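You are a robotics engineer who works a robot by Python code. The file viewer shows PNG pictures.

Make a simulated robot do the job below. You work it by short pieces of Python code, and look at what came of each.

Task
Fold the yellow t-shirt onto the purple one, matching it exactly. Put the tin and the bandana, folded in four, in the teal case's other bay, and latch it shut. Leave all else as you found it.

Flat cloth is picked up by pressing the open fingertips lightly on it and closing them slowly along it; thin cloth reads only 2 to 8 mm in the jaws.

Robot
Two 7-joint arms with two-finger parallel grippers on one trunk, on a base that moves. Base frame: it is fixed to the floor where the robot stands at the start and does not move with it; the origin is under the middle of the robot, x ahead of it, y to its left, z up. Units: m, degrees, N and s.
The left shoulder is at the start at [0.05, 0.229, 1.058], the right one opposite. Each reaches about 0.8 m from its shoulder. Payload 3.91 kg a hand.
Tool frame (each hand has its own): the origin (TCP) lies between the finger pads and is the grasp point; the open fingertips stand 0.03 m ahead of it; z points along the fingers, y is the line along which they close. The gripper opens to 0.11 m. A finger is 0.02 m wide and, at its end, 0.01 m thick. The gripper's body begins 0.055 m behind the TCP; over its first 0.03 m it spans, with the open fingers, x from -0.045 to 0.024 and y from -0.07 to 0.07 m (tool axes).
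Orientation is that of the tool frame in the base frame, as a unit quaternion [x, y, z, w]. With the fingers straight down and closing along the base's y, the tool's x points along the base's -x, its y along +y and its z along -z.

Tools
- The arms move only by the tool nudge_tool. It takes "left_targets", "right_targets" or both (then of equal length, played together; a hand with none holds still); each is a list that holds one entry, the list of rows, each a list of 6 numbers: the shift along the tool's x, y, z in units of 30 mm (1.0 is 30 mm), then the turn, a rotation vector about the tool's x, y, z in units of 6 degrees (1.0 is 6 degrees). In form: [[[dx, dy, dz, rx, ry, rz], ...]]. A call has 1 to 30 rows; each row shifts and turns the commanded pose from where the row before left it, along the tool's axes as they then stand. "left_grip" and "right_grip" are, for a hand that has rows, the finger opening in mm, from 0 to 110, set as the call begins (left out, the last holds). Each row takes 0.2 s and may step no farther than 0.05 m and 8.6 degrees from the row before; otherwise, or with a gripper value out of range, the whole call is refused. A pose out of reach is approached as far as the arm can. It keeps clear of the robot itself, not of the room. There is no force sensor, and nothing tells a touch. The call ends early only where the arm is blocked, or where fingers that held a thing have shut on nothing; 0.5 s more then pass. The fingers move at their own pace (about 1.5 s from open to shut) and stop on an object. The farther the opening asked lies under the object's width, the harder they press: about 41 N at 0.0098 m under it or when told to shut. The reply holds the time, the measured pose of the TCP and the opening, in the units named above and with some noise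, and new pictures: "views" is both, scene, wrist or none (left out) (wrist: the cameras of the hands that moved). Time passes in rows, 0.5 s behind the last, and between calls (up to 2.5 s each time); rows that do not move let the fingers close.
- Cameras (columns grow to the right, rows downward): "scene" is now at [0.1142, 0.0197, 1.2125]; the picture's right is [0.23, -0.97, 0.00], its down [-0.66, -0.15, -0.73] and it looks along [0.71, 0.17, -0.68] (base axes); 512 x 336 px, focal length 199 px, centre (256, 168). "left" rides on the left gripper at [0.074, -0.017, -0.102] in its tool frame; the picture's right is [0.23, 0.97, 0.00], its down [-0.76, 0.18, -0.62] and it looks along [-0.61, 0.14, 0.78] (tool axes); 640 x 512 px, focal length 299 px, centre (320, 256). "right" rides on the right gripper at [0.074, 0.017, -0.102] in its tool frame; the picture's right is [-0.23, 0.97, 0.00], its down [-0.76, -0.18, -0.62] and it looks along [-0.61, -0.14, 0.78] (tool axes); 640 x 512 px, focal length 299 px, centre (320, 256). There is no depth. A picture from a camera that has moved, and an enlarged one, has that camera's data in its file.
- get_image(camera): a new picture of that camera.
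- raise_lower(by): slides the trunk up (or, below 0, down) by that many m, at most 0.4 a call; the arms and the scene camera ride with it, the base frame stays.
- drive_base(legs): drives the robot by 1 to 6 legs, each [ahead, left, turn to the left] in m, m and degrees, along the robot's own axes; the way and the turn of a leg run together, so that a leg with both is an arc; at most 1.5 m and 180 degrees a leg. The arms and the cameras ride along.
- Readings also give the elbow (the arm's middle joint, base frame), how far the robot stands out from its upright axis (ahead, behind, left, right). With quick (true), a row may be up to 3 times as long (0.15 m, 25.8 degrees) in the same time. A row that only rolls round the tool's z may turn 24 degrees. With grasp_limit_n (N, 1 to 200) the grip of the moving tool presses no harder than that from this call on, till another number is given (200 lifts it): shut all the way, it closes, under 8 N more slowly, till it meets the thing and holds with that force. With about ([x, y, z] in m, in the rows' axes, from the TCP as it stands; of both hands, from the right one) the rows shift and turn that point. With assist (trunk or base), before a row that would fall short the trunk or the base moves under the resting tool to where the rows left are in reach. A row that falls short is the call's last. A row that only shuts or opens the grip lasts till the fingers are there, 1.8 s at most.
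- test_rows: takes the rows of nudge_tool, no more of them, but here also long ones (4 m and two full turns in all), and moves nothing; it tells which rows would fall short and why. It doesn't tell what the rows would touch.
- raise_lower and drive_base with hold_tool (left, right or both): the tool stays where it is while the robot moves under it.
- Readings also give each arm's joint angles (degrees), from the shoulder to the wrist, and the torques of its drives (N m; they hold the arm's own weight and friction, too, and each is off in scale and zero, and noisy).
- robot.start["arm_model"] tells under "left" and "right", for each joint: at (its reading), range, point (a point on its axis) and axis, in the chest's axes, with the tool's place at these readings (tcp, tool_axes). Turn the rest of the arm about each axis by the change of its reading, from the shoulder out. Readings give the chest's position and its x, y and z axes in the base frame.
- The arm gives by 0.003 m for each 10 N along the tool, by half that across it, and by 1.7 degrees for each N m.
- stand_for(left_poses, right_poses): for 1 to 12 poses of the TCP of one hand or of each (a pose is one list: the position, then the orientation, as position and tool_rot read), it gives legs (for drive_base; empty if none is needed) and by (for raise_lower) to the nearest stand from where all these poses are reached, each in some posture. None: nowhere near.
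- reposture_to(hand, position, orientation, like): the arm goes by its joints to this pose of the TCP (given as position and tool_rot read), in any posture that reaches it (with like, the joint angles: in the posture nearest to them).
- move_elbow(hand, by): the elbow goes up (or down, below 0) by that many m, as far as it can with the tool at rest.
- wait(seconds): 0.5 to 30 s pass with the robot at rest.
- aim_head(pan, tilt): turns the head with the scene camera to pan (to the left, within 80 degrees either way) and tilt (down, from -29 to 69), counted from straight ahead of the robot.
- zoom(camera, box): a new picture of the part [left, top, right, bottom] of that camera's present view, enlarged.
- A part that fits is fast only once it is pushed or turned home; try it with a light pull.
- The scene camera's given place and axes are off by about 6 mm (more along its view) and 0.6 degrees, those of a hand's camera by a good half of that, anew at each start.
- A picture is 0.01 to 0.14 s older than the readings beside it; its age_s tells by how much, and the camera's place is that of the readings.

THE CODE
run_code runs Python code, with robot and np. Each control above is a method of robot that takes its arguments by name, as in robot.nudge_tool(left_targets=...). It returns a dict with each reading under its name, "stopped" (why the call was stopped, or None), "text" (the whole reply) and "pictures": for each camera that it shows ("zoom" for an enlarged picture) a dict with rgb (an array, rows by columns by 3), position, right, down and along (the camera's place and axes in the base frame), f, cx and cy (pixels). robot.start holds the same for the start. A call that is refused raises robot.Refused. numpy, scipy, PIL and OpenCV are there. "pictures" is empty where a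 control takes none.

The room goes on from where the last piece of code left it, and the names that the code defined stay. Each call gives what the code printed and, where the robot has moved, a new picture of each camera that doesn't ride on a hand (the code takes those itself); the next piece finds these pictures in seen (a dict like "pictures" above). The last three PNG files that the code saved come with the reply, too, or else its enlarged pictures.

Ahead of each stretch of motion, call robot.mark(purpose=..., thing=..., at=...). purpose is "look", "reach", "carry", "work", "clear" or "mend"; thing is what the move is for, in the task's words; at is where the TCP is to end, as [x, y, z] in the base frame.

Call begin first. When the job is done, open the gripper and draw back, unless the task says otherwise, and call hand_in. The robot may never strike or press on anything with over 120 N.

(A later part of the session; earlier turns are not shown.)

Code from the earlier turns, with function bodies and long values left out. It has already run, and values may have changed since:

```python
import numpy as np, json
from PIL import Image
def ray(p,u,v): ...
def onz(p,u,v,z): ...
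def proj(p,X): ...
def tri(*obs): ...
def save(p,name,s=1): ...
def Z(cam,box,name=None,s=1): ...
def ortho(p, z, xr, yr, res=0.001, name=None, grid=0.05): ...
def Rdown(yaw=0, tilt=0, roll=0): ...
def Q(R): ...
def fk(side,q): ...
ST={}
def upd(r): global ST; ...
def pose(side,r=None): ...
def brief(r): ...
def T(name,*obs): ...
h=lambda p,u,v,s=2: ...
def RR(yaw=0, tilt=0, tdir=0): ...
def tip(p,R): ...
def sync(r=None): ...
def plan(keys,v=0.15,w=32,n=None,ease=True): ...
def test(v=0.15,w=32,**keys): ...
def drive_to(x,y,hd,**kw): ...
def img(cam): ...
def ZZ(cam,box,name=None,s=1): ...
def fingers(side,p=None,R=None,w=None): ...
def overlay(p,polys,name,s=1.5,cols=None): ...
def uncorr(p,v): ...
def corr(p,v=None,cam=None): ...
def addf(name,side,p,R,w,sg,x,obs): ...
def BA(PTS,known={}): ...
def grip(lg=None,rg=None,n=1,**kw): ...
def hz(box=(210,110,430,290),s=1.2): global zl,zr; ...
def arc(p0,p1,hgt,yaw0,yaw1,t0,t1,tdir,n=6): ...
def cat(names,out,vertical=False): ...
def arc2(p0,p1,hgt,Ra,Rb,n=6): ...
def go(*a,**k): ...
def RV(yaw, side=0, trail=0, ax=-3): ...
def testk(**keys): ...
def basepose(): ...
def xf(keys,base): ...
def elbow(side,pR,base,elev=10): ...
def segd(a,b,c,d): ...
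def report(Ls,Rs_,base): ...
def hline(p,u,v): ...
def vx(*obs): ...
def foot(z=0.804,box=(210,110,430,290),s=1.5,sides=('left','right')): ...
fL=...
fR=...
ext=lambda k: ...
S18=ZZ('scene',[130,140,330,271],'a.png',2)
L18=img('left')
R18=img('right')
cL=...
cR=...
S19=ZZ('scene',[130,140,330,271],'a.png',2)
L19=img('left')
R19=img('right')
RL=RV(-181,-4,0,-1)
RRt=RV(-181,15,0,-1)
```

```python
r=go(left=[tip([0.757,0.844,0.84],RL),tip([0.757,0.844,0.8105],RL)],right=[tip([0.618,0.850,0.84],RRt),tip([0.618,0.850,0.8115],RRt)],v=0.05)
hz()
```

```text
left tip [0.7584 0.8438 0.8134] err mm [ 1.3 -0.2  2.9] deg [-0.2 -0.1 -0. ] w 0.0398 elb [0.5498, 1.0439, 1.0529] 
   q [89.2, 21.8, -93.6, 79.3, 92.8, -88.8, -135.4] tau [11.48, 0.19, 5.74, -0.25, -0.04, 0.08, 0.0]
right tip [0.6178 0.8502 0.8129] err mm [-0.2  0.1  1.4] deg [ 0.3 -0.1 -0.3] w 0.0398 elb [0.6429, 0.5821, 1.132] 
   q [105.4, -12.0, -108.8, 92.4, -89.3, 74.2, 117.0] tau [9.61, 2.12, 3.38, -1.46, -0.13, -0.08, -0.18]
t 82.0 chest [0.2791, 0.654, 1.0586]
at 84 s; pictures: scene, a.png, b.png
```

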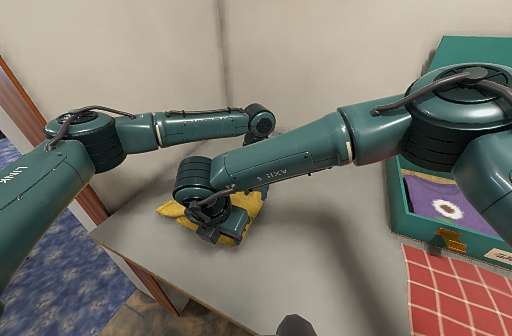

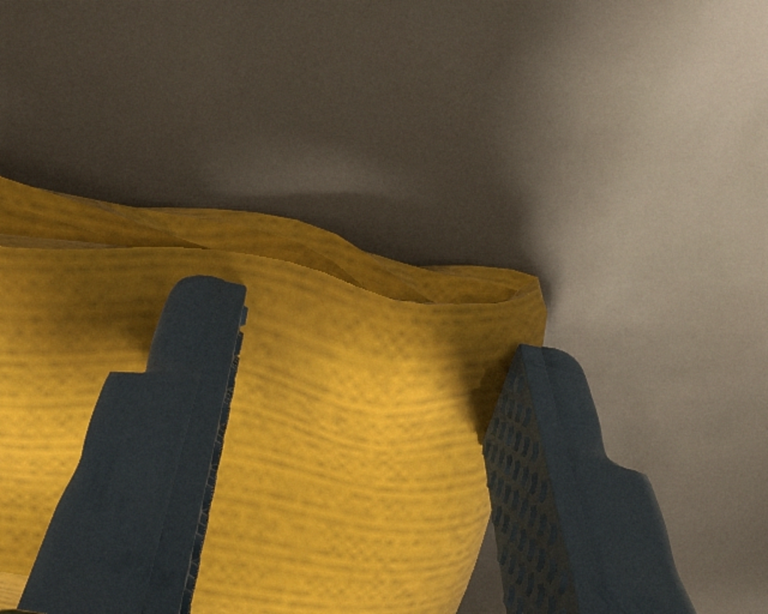

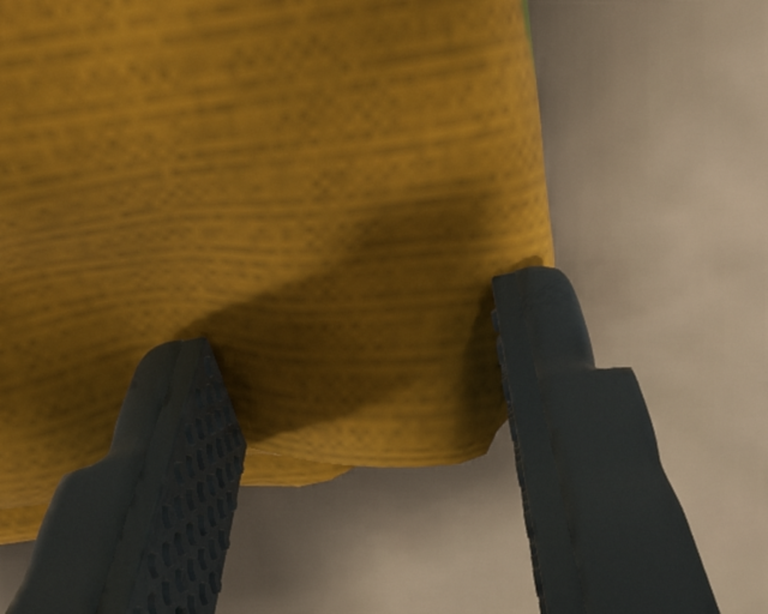

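```python
r=go(right=[tip([0.618,0.850,0.810],RRt)],n=1,quiet=True)
robot.mark(purpose='carry',thing='folded yellow t-shirt onto the purple one',at=[0.81,0.43,0.87])
r=grip(0,0,grasp_limit_n=7.5)
hz()
```

```text
left tip [0.7578 0.8432 0.8135] err mm [ 0.6 -0.8  3. ] w 0.0154 tau [11.39, 0.5, 5.24, -0.44, -0.01, 0.04, -0.01]
right tip [0.6178 0.8506 0.8119] err mm [-0.2  0.6  1.9] w 0.0128 tau [9.97, 1.96, 2.62, -1.06, 0.02, -0.15, -0.18]
t 86.8
at 89 s; pictures: scene, a.png, b.png
```

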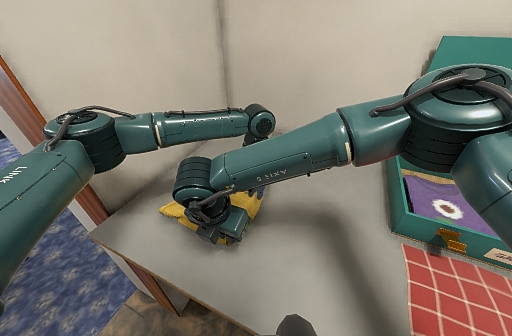

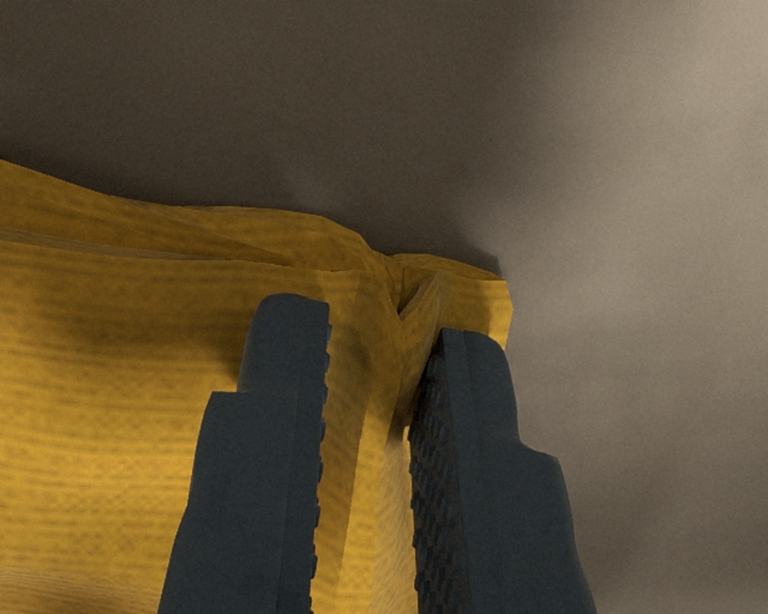

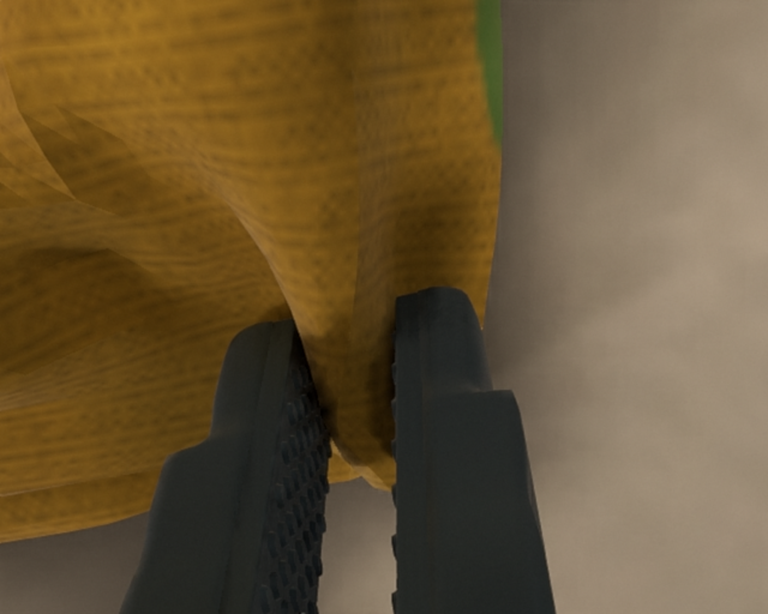

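```python
r=go(left=[tip([0.757,0.85,0.86],RL)],right=[tip([0.618,0.854,0.861],RRt)],lg=0,rg=0,v=0.07,pre=3,grasp_limit_n=30)
r=upd(robot.raise_lower(by=0.2));sync();brief(r)
S21=img('scene');save(S21,'a.png',2)
L21=img('left');R21=img('right');Image.fromarray(np.hstack([L21['rgb'],R21['rgb']])).save('c.png')
```

```text
left tip [0.7578 0.8501 0.8614] err mm [0.8 0.1 1.4] deg [-0.   0.   0.2] w 0.0077 elb [0.5469, 1.048, 1.0729] 
   q [93.0, 22.7, -90.4, 79.7, 95.3, -94.0, -135.6] tau [12.81, 0.67, 6.52, -0.55, -0.01, -0.01, -0.03]
right tip [0.6184 0.8545 0.8615] err mm [0.3 0.5 0.5] deg [ 0.1 -0.2 -0. ] w 0.0084 elb [0.638, 0.576, 1.155] 
   q [109.6, -11.0, -103.5, 91.6, -84.9, 78.6, 113.9] tau [10.52, 3.86, 4.02, -1.83, -0.13, 0.02, -0.24]
t 93.3 chest [0.2795, 0.6542, 1.0582]
t 97.4 stopped the arm was blocked (the scanner: something stands in the trunk's way); the commanded pose is now the measured one base [0.2837, 0.6516, 11.9] chest [0.2796, 0.6544, 1.2344]
  left [0.7594 0.8503 1.0669] z [-0.07   0.    -0.998] y [-0.014 -1.     0.   ] w 0.0077 elb [0.547, 1.0491, 1.253] q [93.8, 22.8, -91.7, 79.9, 96.3, -93.2, -135.6]
  right [0.6107 0.8544 1.0662] z [ 0.262 -0.002 -0.965] y [-0.018 -1.    -0.002] w 0.0084 elb [0.6373, 0.5761, 1.3339] q [110.4, -11.1, -104.2, 91.6, -84.1, 77.8, 113.8]
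at 98 s; pictures: scene, a.png, c.png
```

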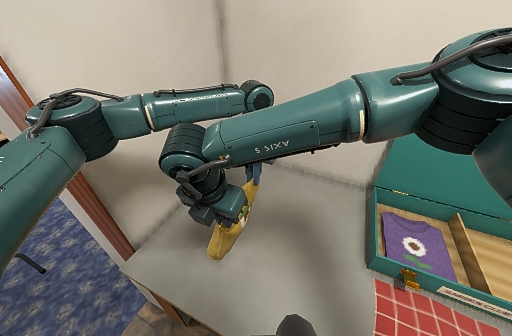

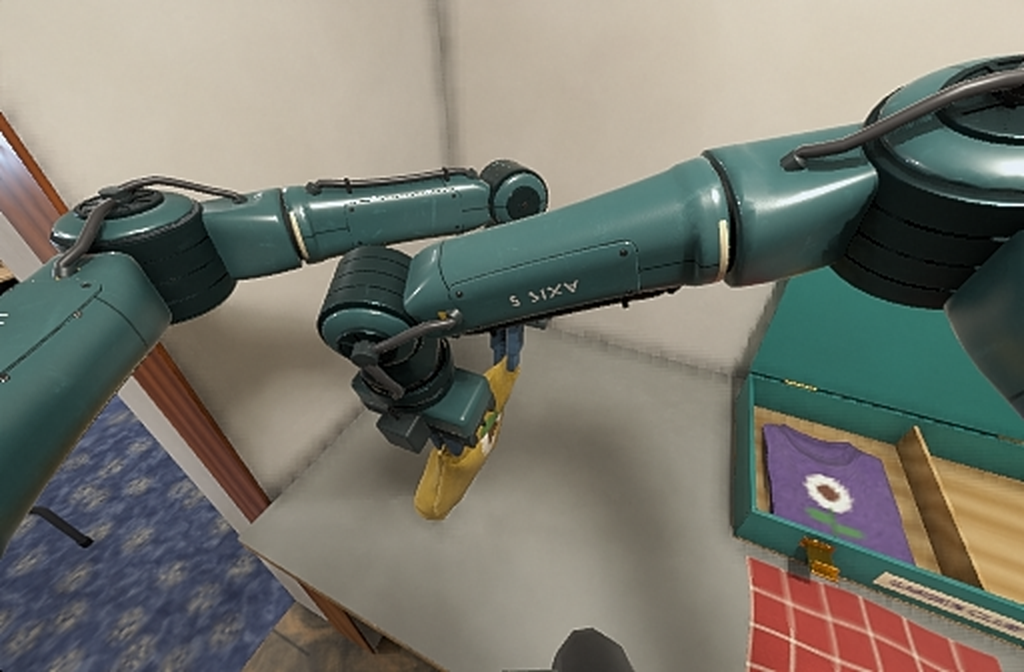

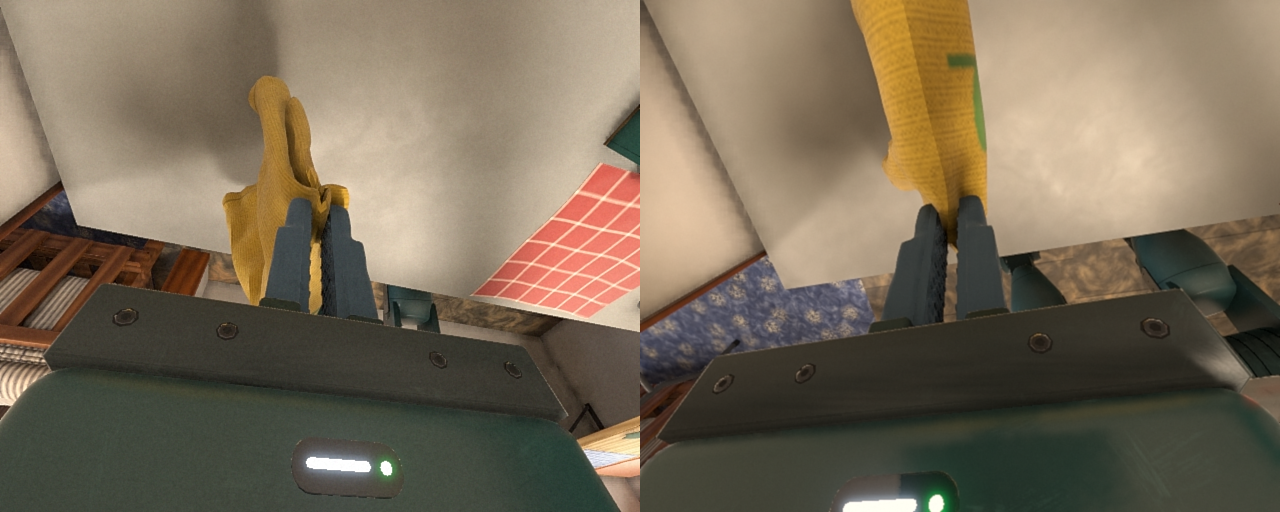

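```python
print(ST['text'])
zl=ZZ('left',[340,250,500,378],'a.png',1.3);zr=ZZ('right',[340,180,640,420],'b.png',1.3)
def pair(c,z,ang,trail=0,half=0.0695,sl=-4,sr=15):
    # c: centre xy; ang: heading from the right hand to the left hand
    u=np.array([np.cos(np.radians(ang)),np.sin(np.radians(ang))]);c=np.array(c,float)
    return tip(np.r_[c+half*u,z],RV(ang-180,sl,trail,ang)),tip(np.r_[c-half*u,z],RV(ang-180,sr,trail,ang))
rot=[pair((0.70,0.82),1.09,20,-8),pair((0.73,0.78),1.12,50,-22),pair((0.77,0.76),1.135,102,-45)]
testk(left=[k[0] for k in rot],right=[k[1] for k in rot]);report([k[0] for k in rot],[k[1] for k in rot],basepose()[:3]+(0.176,))
lay=[pair((1.04,0.355),1.08,87.5,-58),pair((1.02,0.355),1.03,87.5,-55),pair((0.93,0.36),0.94,87.5,-40),pair((0.82,0.363),0.845,87.5,-22)]
P_=lambda k:[list(map(float,k[0]))+Q(k[1])]
print(robot.stand_for(left_poses=sum([P_(k[0]) for k in lay],[]),right_poses=sum([P_(k[1]) for k in lay],[]))['text'])
for base in[(0.255,0.37,-2.5,0),(0.24,0.37,-2.5,0)]:
    testk(left=[k[0] for k in rot]+xf([k[0] for k in lay],base),right=[k[1] for k in rot]+xf([k[1] for k in lay],base));report([k[0] for k in lay],[k[1] for k in lay],base[:3]+(0.176,))
```

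```text
time_s: 97.4
left_position: [0.7594, 0.8503, 1.0669]
left_tool_rot: [0.999, -0.007, -0.035, 0.0]
left_gripper_width: 0.0077
left_joint angles: [93.8, 22.8, -91.7, 79.9, 96.3, -93.2, -135.6]
left_joint torques: [13.27, 0.89, 6.88, -0.4, 0.05, -0.09, 0.0]
left_elbow: [0.547, 1.0491, 1.253]
right_position: [0.6107, 0.8544, 1.0662]
right_tool_rot: [0.991, -0.009, 0.132, 0.0]
right_gripper_width: 0.0084
right_joint angles: [110.4, -11.1, -104.2, 91.6, -84.1, 77.8, 113.8]
right_joint torques: [11.47, 3.14, 4.29, -2.18, -0.07, 0.13, -0.24]
right_elbow: [0.6373, 0.5761, 1.3339]
trunk travel left (down, up): [-0.455, 0.048]
robot x, y, heading: [0.2837, 0.6516, 11.9]
stands out: [0.62, 0.3, 0.39, 0.3]
chest position: [0.2796, 0.6544, 1.2344]
chest axes: [[0.9784, 0.2066, -0.0001], [-0.2066, 0.9784, -0.0001], [0.0001, 0.0001, 1.0]]
head pan, tilt: [10.1, 38.0]
stopped: the arm was blocked (the scanner: something stands in the trunk's way); the commanded pose is now the measured one
every row is in reach
  Lelb [0.531 1.061 1.303] D 0.494 0.418 gap 0.178
  Lelb [0.497 1.098 1.315] D 0.449 0.372 gap 0.206
  Lelb [0.503 1.094 1.308] D 0.334 0.323 gap 0.206
legs: [[0.0, -0.225, 0.0], [0.0, 0.0, -15.0]]
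by: -0.2
every row is in reach
  Lelb [0.624 0.633 1.235] D 0.564 0.569 gap 0.206
  Lelb [0.622 0.641 1.216] D 0.555 0.560 gap 0.206
  Lelb [0.614 0.675 1.197] D 0.515 0.520 gap 0.206
  Lelb [0.604 0.69  1.168] D 0.487 0.491 gap 0.206
every row is in reach
  Lelb [0.61  0.615 1.232] D 0.579 0.584 gap 0.206
  Lelb [0.609 0.626 1.213] D 0.570 0.575 gap 0.206
  Lelb [0.601 0.665 1.196] D 0.529 0.534 gap 0.206
  Lelb [0.591 0.683 1.167] D 0.501 0.504 gap 0.206
at 98 s; pictures: scene, a.png, b.png
```

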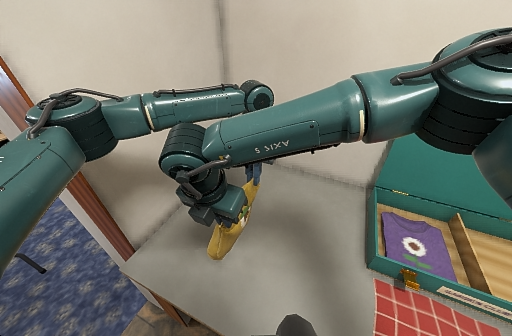

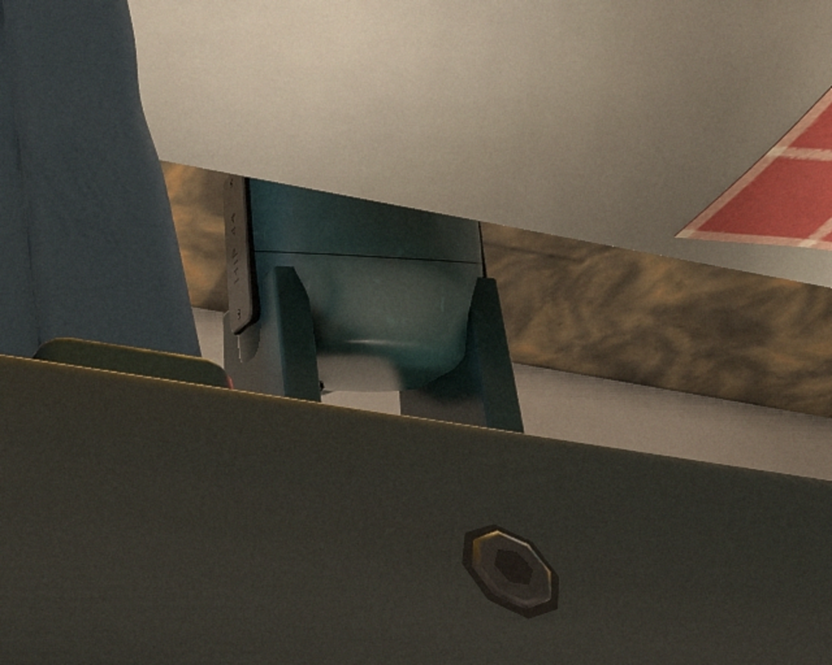

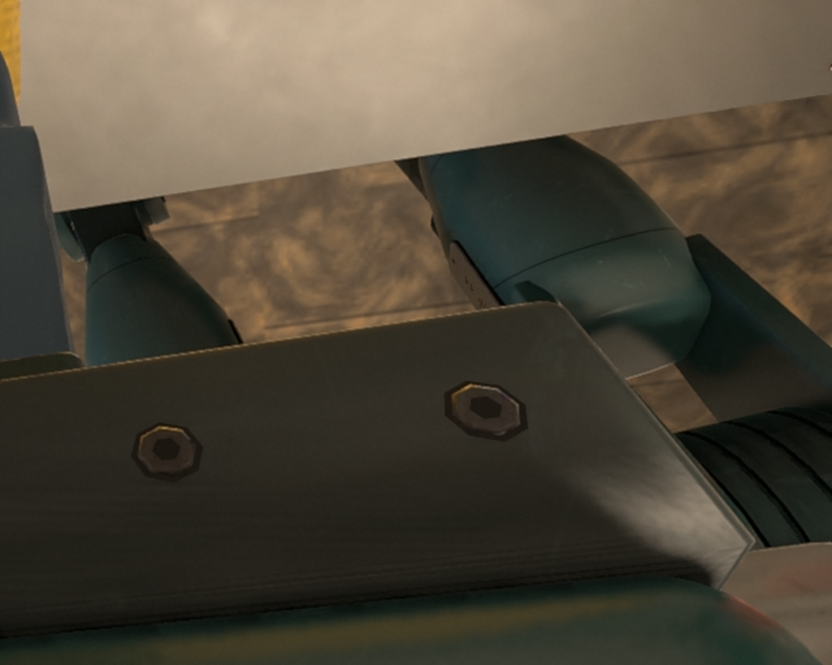

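```python
robot.mark(purpose='carry',thing='folded yellow t-shirt onto the purple one',at=[0.81,0.43,0.87])
r=go(left=[k[0] for k in rot],right=[k[1] for k in rot],v=0.15,w=30)
drive_to(0.255,0.37,-2.5)
r=upd(robot.aim_head(pan=0,tilt=40))
S22=img('scene');save(S22,'a.png',2)
L22=img('left');R22=img('right');Image.fromarray(np.hstack([L22['rgb'],R22['rgb']])).save('c.png')
```

```text
left tip [0.7558 0.828  1.1354] err mm [ 0.2 -0.1  0.2] deg [ 0.3 -0.3  0. ] w 0.0068 elb [0.5079, 1.0963, 1.2841] 
   q [100.4, 33.8, -90.0, 121.5, 55.2, -84.9, -2.0] tau [10.31, 0.12, 6.74, -1.55, -0.65, 0.07, 0.01]
right tip [0.7845 0.6922 1.1351] err mm [0.2 0.2 0.2] deg [-0.1  0.2  0.1] w 0.007 elb [0.6342, 0.3119, 1.35] 
   q [118.7, 38.6, -110.9, 123.5, -119.3, 57.4, 1.8] tau [11.08, -0.17, 4.68, -2.31, -0.47, -0.26, -0.29]
t 102.0 chest [0.2795, 0.6544, 1.2351]
t 105.6 stopped None base [0.2515, 0.3697, -2.4] chest [0.2553, 0.3721, 1.235]
  left [0.739  0.4235 1.1561] z [ 0.704 -0.099 -0.703] y [ 0.704 -0.032  0.71 ] w 0.0068 elb [0.5871, 0.742, 1.2842] q [100.4, 33.8, -89.9, 121.4, 55.3, -84.9, -2.0]
  right [0.7329 0.2754 1.1559] z [ 0.69   0.227 -0.687] y [ 0.71  -0.027  0.704] w 0.007 elb [0.5119, -0.0479, 1.351] q [118.7, 38.6, -110.9, 123.5, -119.2, 57.4, 1.7]
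at 107 s; pictures: scene, a.png, c.png
```

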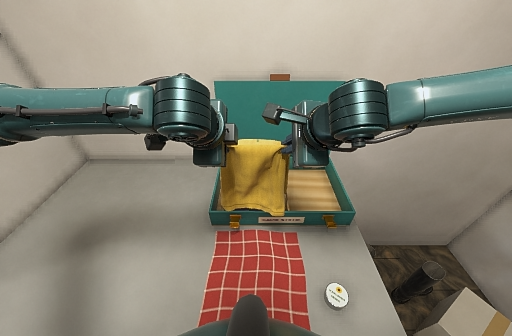

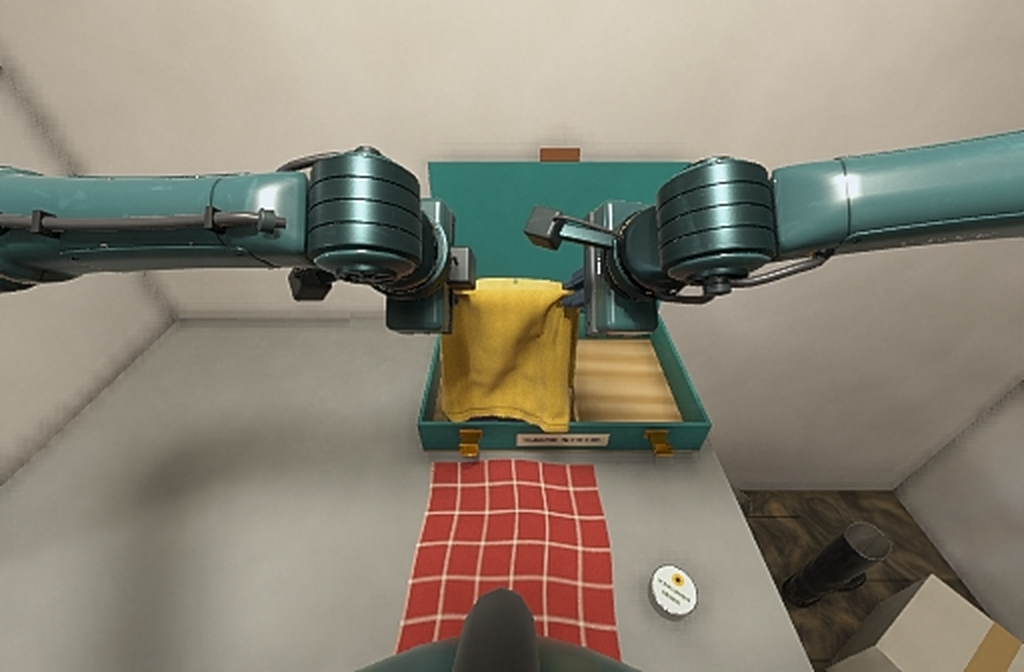

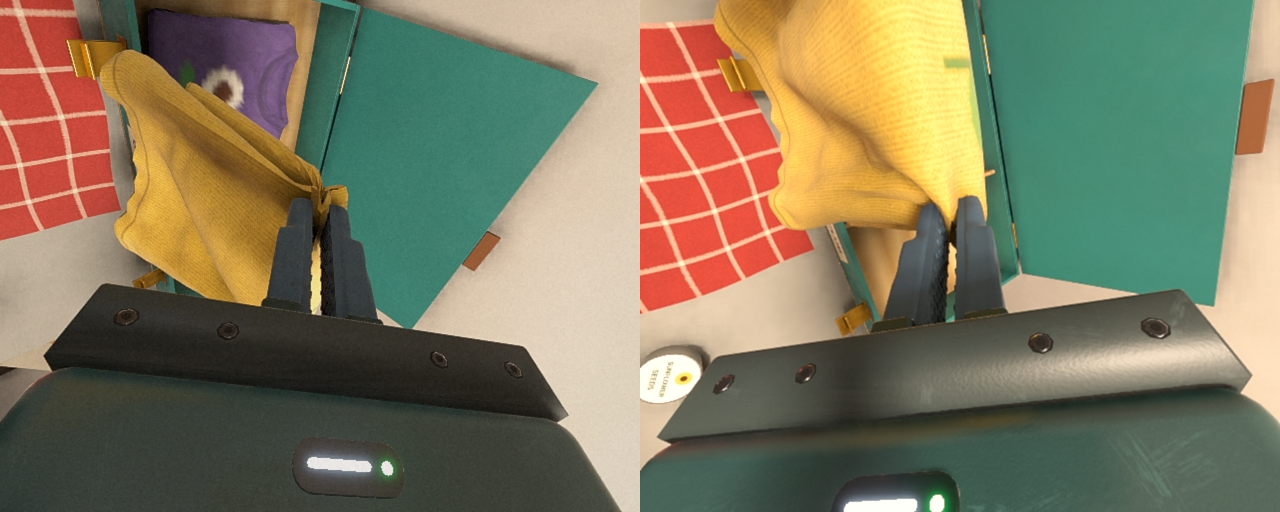

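```python
zs=ZZ('scene',[205,130,305,225],'a.png',2)
zl=ZZ('left',[80,30,360,300],'b.png',1.7)
zr=ZZ('right',[50,0,370,256],'c.png',1.7)
```

```text
at 107 s; pictures: a.png, b.png, c.png
```

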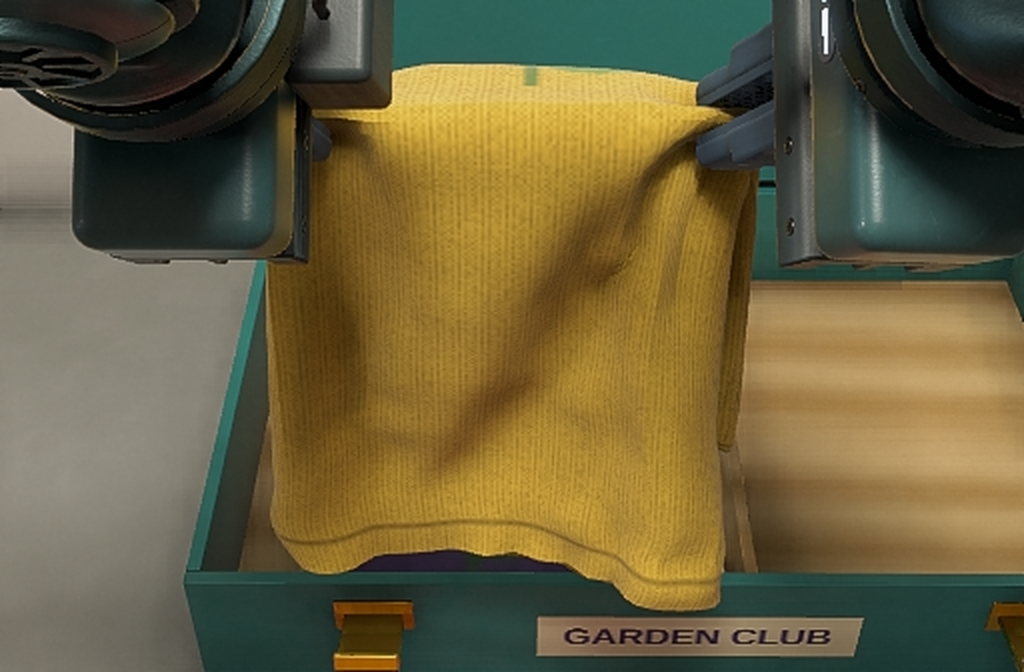

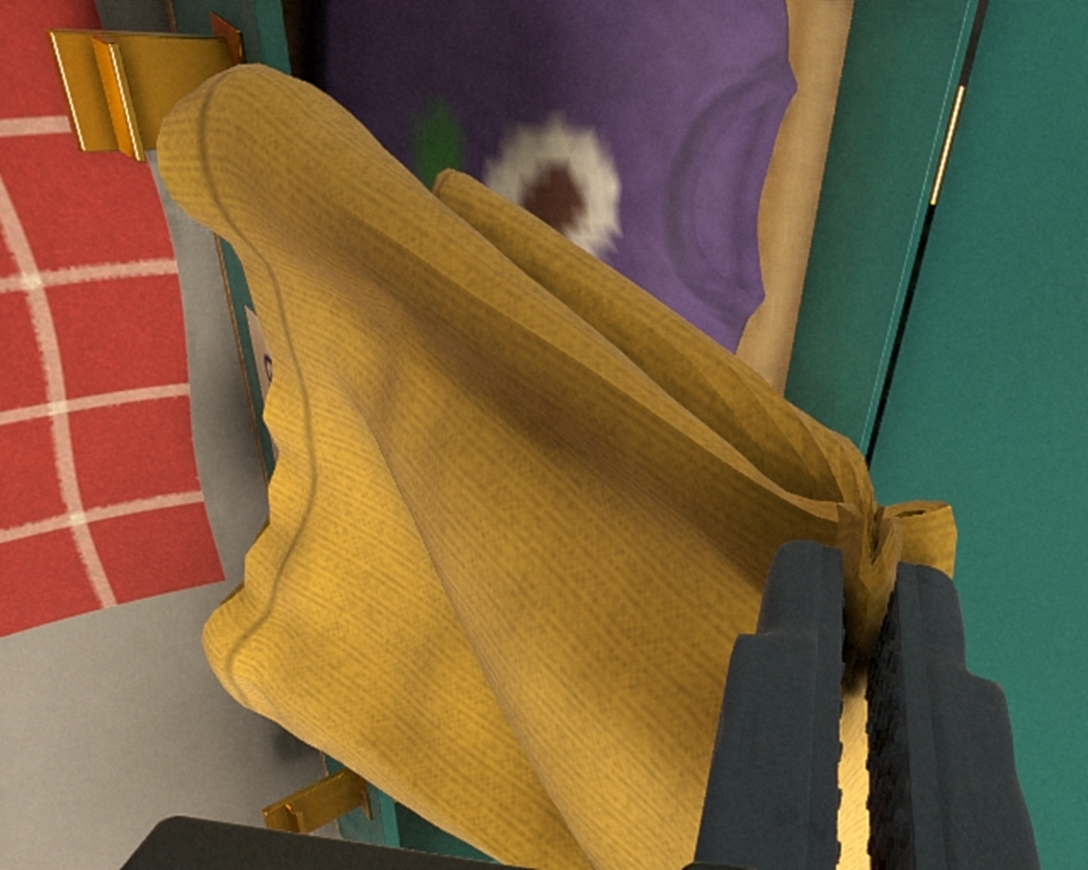

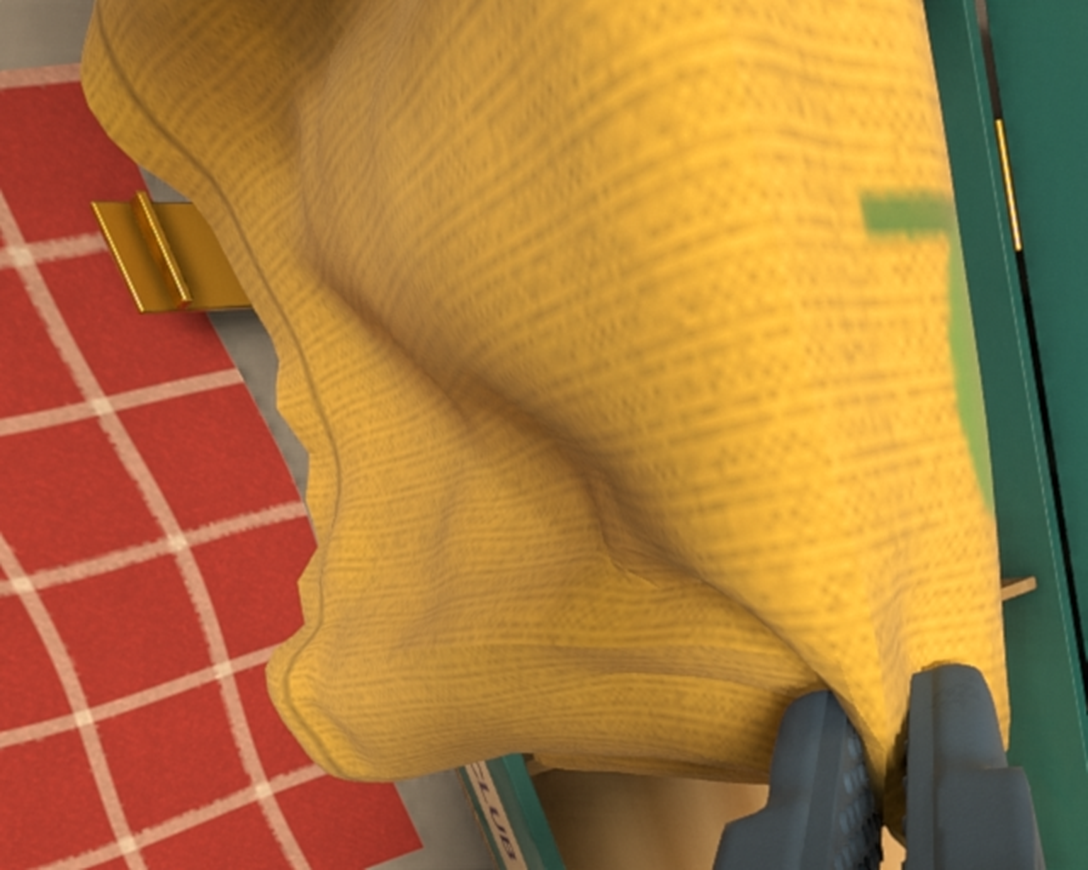

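```python
T('hem R corner',h(zs,715,600),h(zr,335,775,1.7),h(zl,245,700,1.7))
T('hem R stitch bump',h(zs,655,583),h(zr,288,680,1.7))
T('hem L',h(zs,315,572),h(zl,160,150,1.7))
T('hem L side',h(zs,275,535),h(zl,245,66,1.7))
T('hem mid notch',h(zs,455,550),h(zr,277,360,1.7))
T('stem end',h(zs,532,85),h(zr,862,215,1.7))
def ony(p,u,v,y):
    o,d=ray(p,u,v);return o+d*(y-o[1])/d[1]
def onx(p,u,v,x):
    o,d=ray(p,u,v);return o+d*(x-o[0])/d[0]
for y in(0.425,0.435,0.445): print('shoulder L',ony(zl,445/1.7,172/1.7,y))
for x in(0.765,0.78,0.795): print('shoulder R',onx(zs,725/2,450/2,x))
print(pose('left')[0]+0.03*pose('left')[1][:,2],pose('right')[0]+0.03*pose('right')[1][:,2])
# case and purple in the present frame
for n,(u,v) in dict(PcL=(795,85),PcR=(763,297)).items(): print(n,onz(zl,u/1.7,v/1.7,0.813))
print('flower',onz(zl,550/1.7,197/1.7,0.82))
print('case FL',onz(zs,184/2,573/2,0.873))
```

```text
hem R corner [0.7096 0.2753 0.9449] [0.003  0.0024 0.0025]
hem R stitch bump [0.7114 0.3011 0.9498] [0.0016 0.0016]
hem L [0.7258 0.4296 0.9467] [0.0017 0.0017]
hem L side [0.7452 0.4463 0.9471] [0.0026 0.0026]
hem mid notch [0.7466 0.3759 0.9292] [0.0007 0.0007]
stem end [0.7649 0.3455 1.1415] [0.0001 0.0001]
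shoulder L [0.78530896 0.425      0.95621239]
shoulder L [0.77104995 0.435      0.98533029]
shoulder L [0.75679094 0.445      1.01444819]
shoulder R [0.765      0.26548025 0.96485344]
shoulder R [0.78       0.26156815 0.94848291]
shoulder R [0.795      0.25765606 0.93211238]
[0.76008166 0.41962858 1.13546413] [0.75360605 0.28132325 1.13539168]
PcL [1.03252319 0.40751917 0.813     ]
PcR [1.02905806 0.30746092 0.813     ]
flower [0.89655662 0.36712078 0.82      ]
case FL [0.78398055 0.50078808 0.873     ]
at 107 s; pictures: none, as the robot has not moved
```

```python
def gp(keys,**k): return go(left=[q[0] for q in keys],right=[q[1] for q in keys],**k)
k1=[pair((0.93,0.36),1.125,87.5,-53),pair((1.035,0.363),1.095,87.5,-60),pair((1.045,0.363),1.022,87.5,-58)]
testk(left=[k[0] for k in k1],right=[k[1] for k in k1])
r=gp(k1,v=0.12)
def look3(sb=(205,130,305,225)):
    global zs,Lp,Rp
    zs=ZZ('scene',sb,'a.png',2);Lp=img('left');Rp=img('right');Image.fromarray(np.hstack([Lp['rgb'],Rp['rgb']])).save('c.png')
look3((205,105,305,215))
```

```text
every row is in reach
left tip [1.0477 0.4338 1.0227] err mm [-0.4  1.4  0.5] deg [ 0.1 -0.3 -0. ] w 0.0066 elb [0.6209, 0.6298, 1.1899] 
   q [82.0, 12.2, -94.3, 48.7, 39.1, -37.3, -26.7] tau [16.22, 0.74, 5.48, -0.2, -0.42, 0.52, -0.07]
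right tip [1.0416 0.2931 1.0221] err mm [-0.4 -0.5  0. ] deg [-0.1 -0.1  0.1] w 0.0068 elb [0.603, 0.1101, 1.219] 
   q [88.8, 6.4, -114.7, 43.0, -117.8, 19.8, -28.4] tau [17.87, 1.05, 2.72, -2.35, -0.17, -0.58, -0.23]
t 111.4 chest [0.2552, 0.3714, 1.2338]
at 112 s; pictures: scene, a.png, c.png
```

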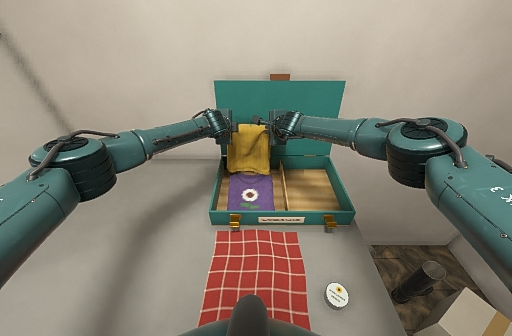

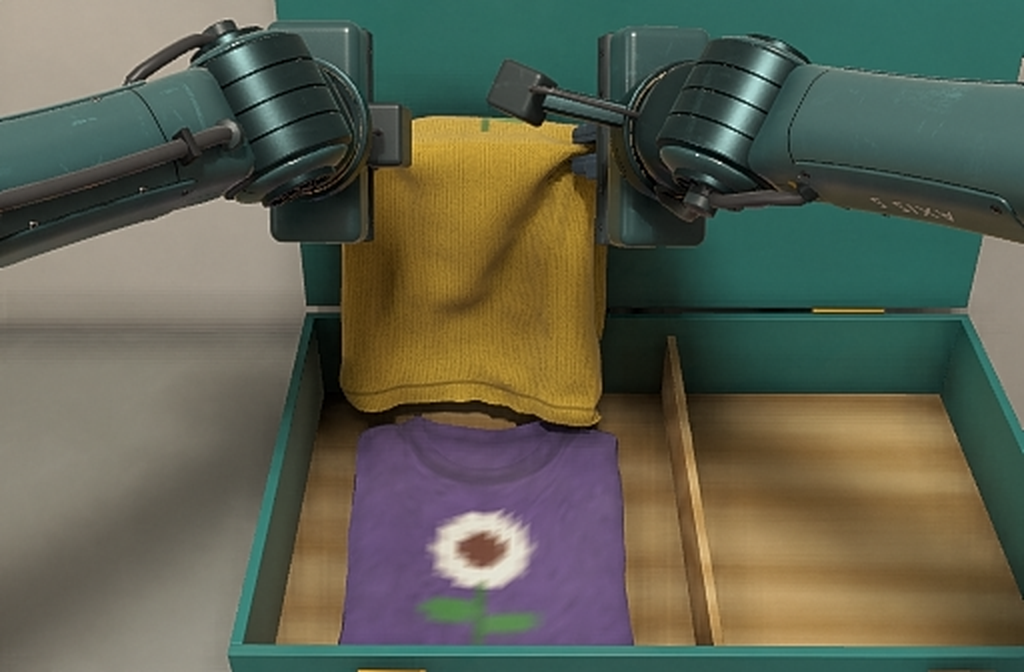

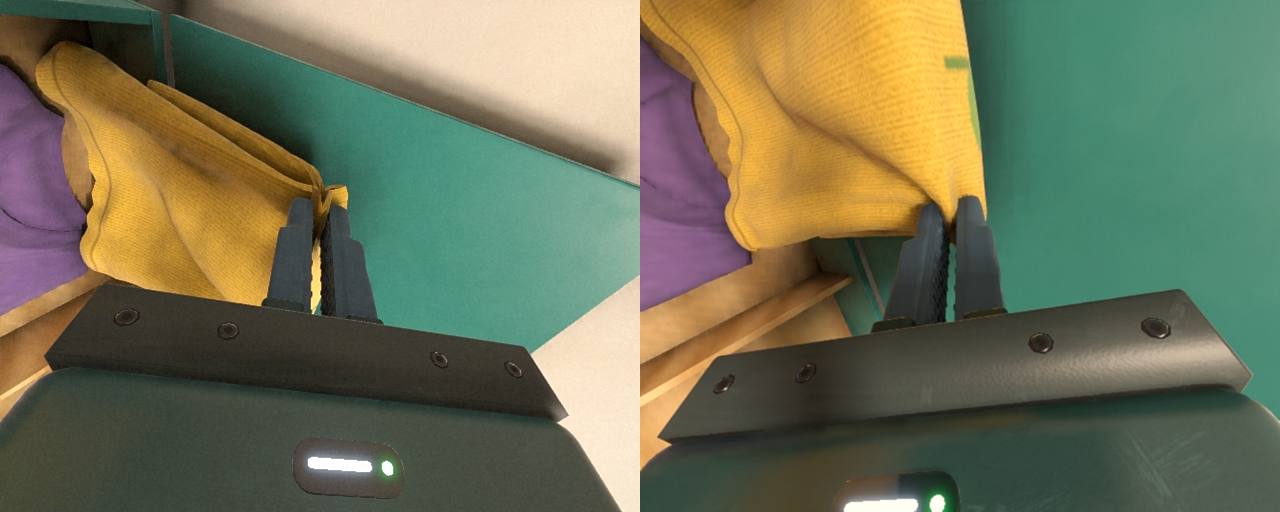

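```python
r=gp([pair((1.012,0.362),1.006,87.5,-55),pair((0.965,0.362),0.985,87.5,-50)],v=0.06)
look3((205,115,305,215))
```

```text
left tip [0.9683 0.4326 0.9855] err mm [0.2 1.2 0.5] deg [ 0.2 -0.2 -0.1] w 0.0066 elb [0.6112, 0.681, 1.1879] 
   q [81.3, 21.7, -96.3, 72.0, 38.4, -49.6, -18.6] tau [14.56, 0.13, 6.58, -0.38, -0.43, 0.22, -0.03]
right tip [0.9623 0.2916 0.9853] err mm [ 0.3 -1.   0.4] deg [0.1 0.1 0. ] w 0.0068 elb [0.5919, 0.051, 1.2321] 
   q [91.1, 17.5, -114.5, 69.3, -130.8, 30.5, -11.2] tau [16.57, 1.12, 4.42, -1.35, -0.33, -0.25, -0.14]
t 113.5 chest [0.2554, 0.3713, 1.2342]
at 114 s; pictures: scene, a.png, c.png
```

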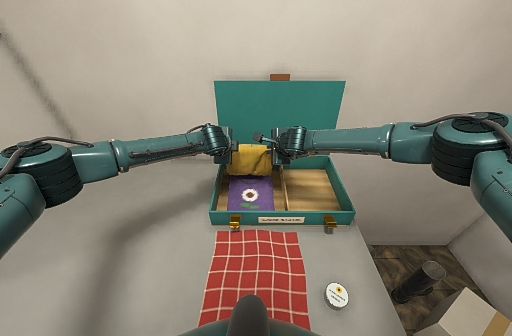

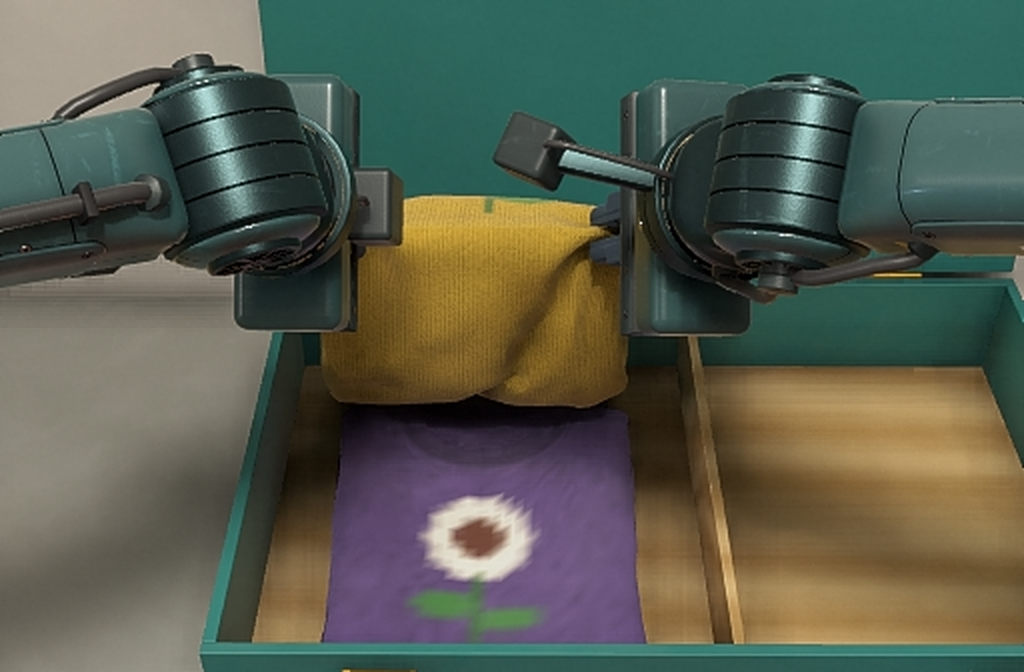

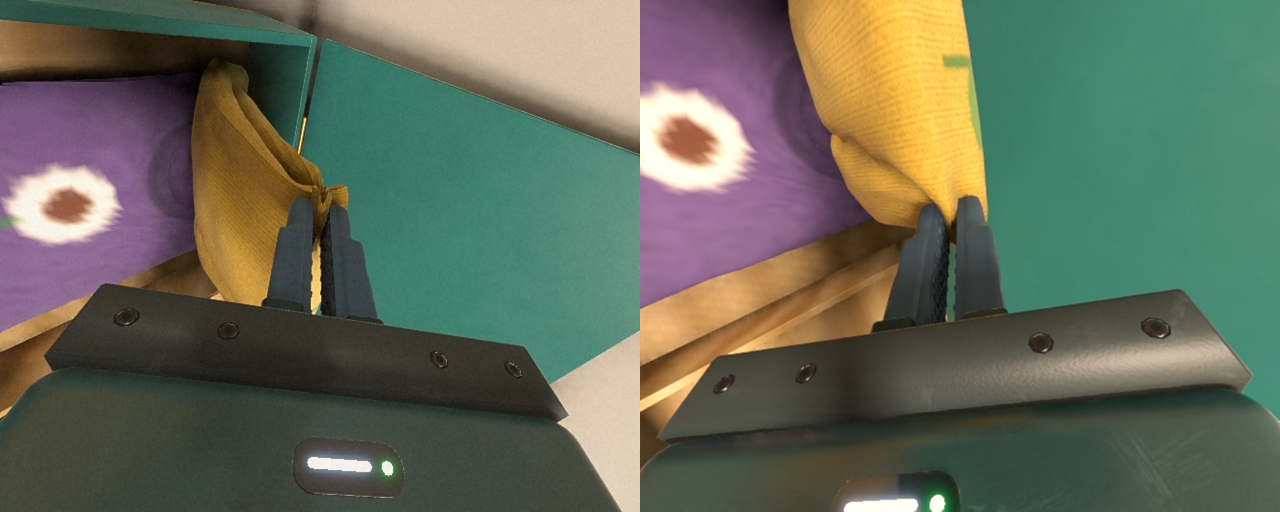

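```python
k2=[pair((0.90,0.362),0.925,87.5,-36),pair((0.845,0.363),0.872,87.5,-20)]
testk(left=[k[0] for k in k2],right=[k[1] for k in k2])
r=gp(k2,v=0.07)
look3((205,135,305,225))
ortho(zs,0.84,(0.76,1.1),(0.2,0.52),0.0005,'t1.png',0.02);ortho(Lp,0.84,(0.76,1.1),(0.2,0.52),0.0005,'t2.png',0.02);cat(['t1.png','t2.png'],'b.png')
```

```text
every row is in reach
left tip [0.8484 0.4329 0.873 ] err mm [0.3 0.4 1. ] deg [ 0.1 -0.1  0. ] w 0.0066 elb [0.6042, 0.6862, 1.1599] 
   q [75.6, 22.6, -96.7, 75.8, 63.7, -61.0, -29.3] tau [13.34, -0.28, 6.28, 0.12, 0.0, 0.0, -0.05]
right tip [0.842  0.2937 0.8727] err mm [0.1 0.2 0.7] deg [ 0.1  0.  -0.1] w 0.0062 elb [0.5872, 0.039, 1.2048] 
   q [85.8, 19.8, -114.9, 74.5, -97.4, 40.1, -31.0] tau [14.32, 0.08, 4.3, -0.93, 0.14, -0.3, -0.22]
t 116.6 chest [0.2552, 0.3715, 1.2352]
at 117 s; pictures: scene, a.png, c.png, b.png
```

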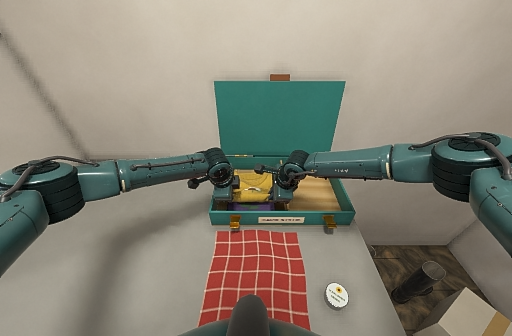

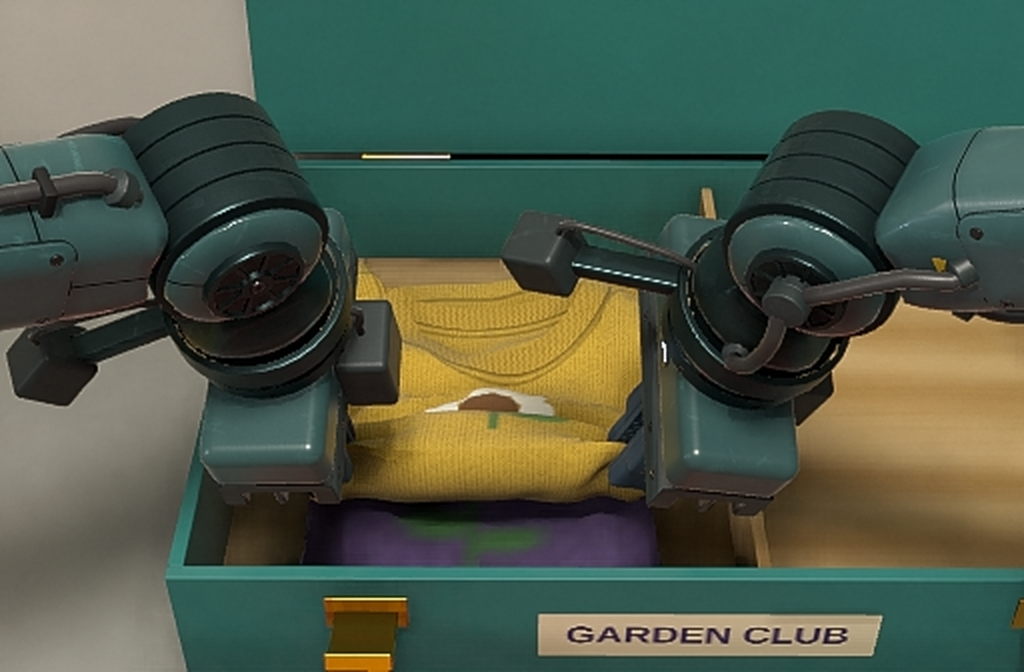

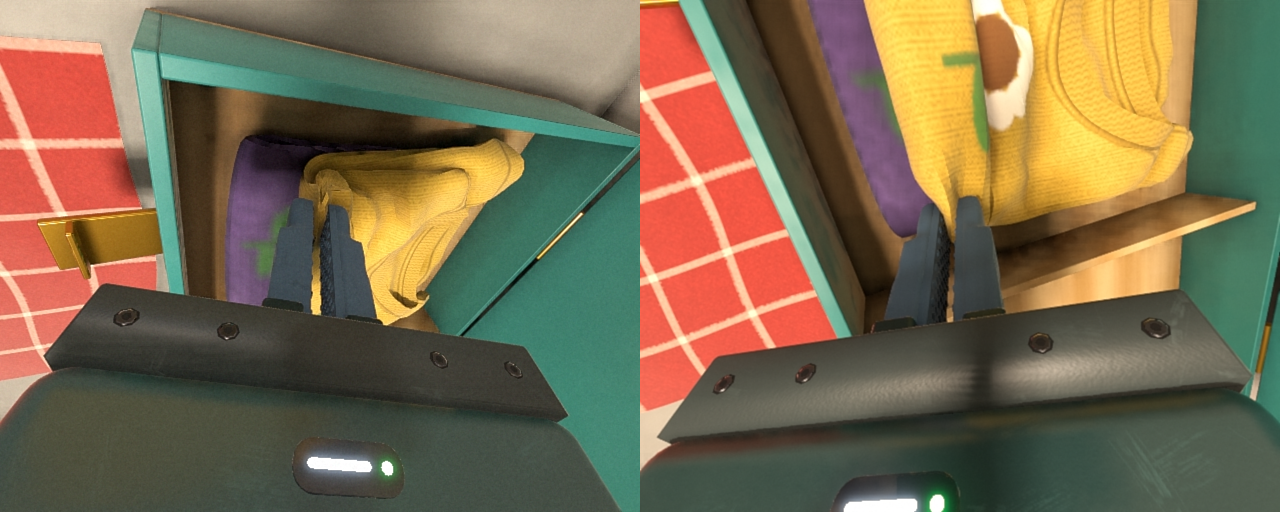

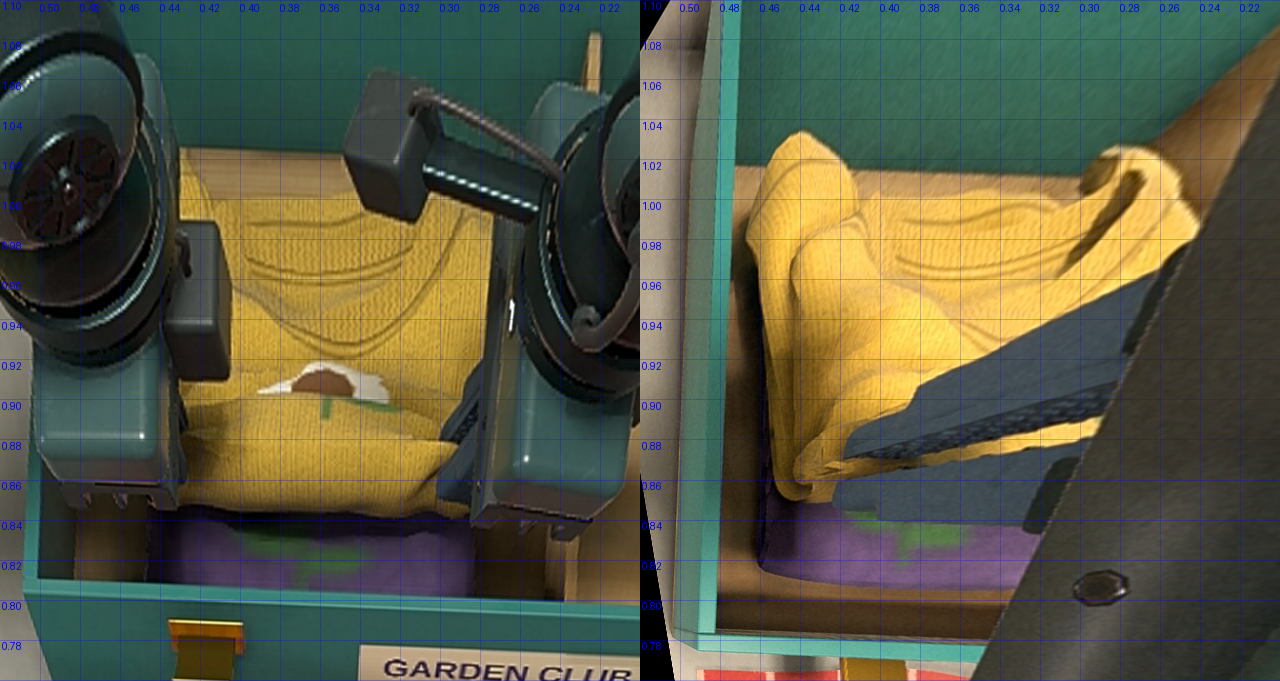

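```python
zl=ZZ('left',[290,120,540,320],'b.png',1.7)
zr=ZZ('right',[300,0,600,240],'c.png',1.7)
zs=ZZ('scene',[222,155,282,205],'a.png',2)
```

```text
at 117 s; pictures: b.png, c.png, a.png
```

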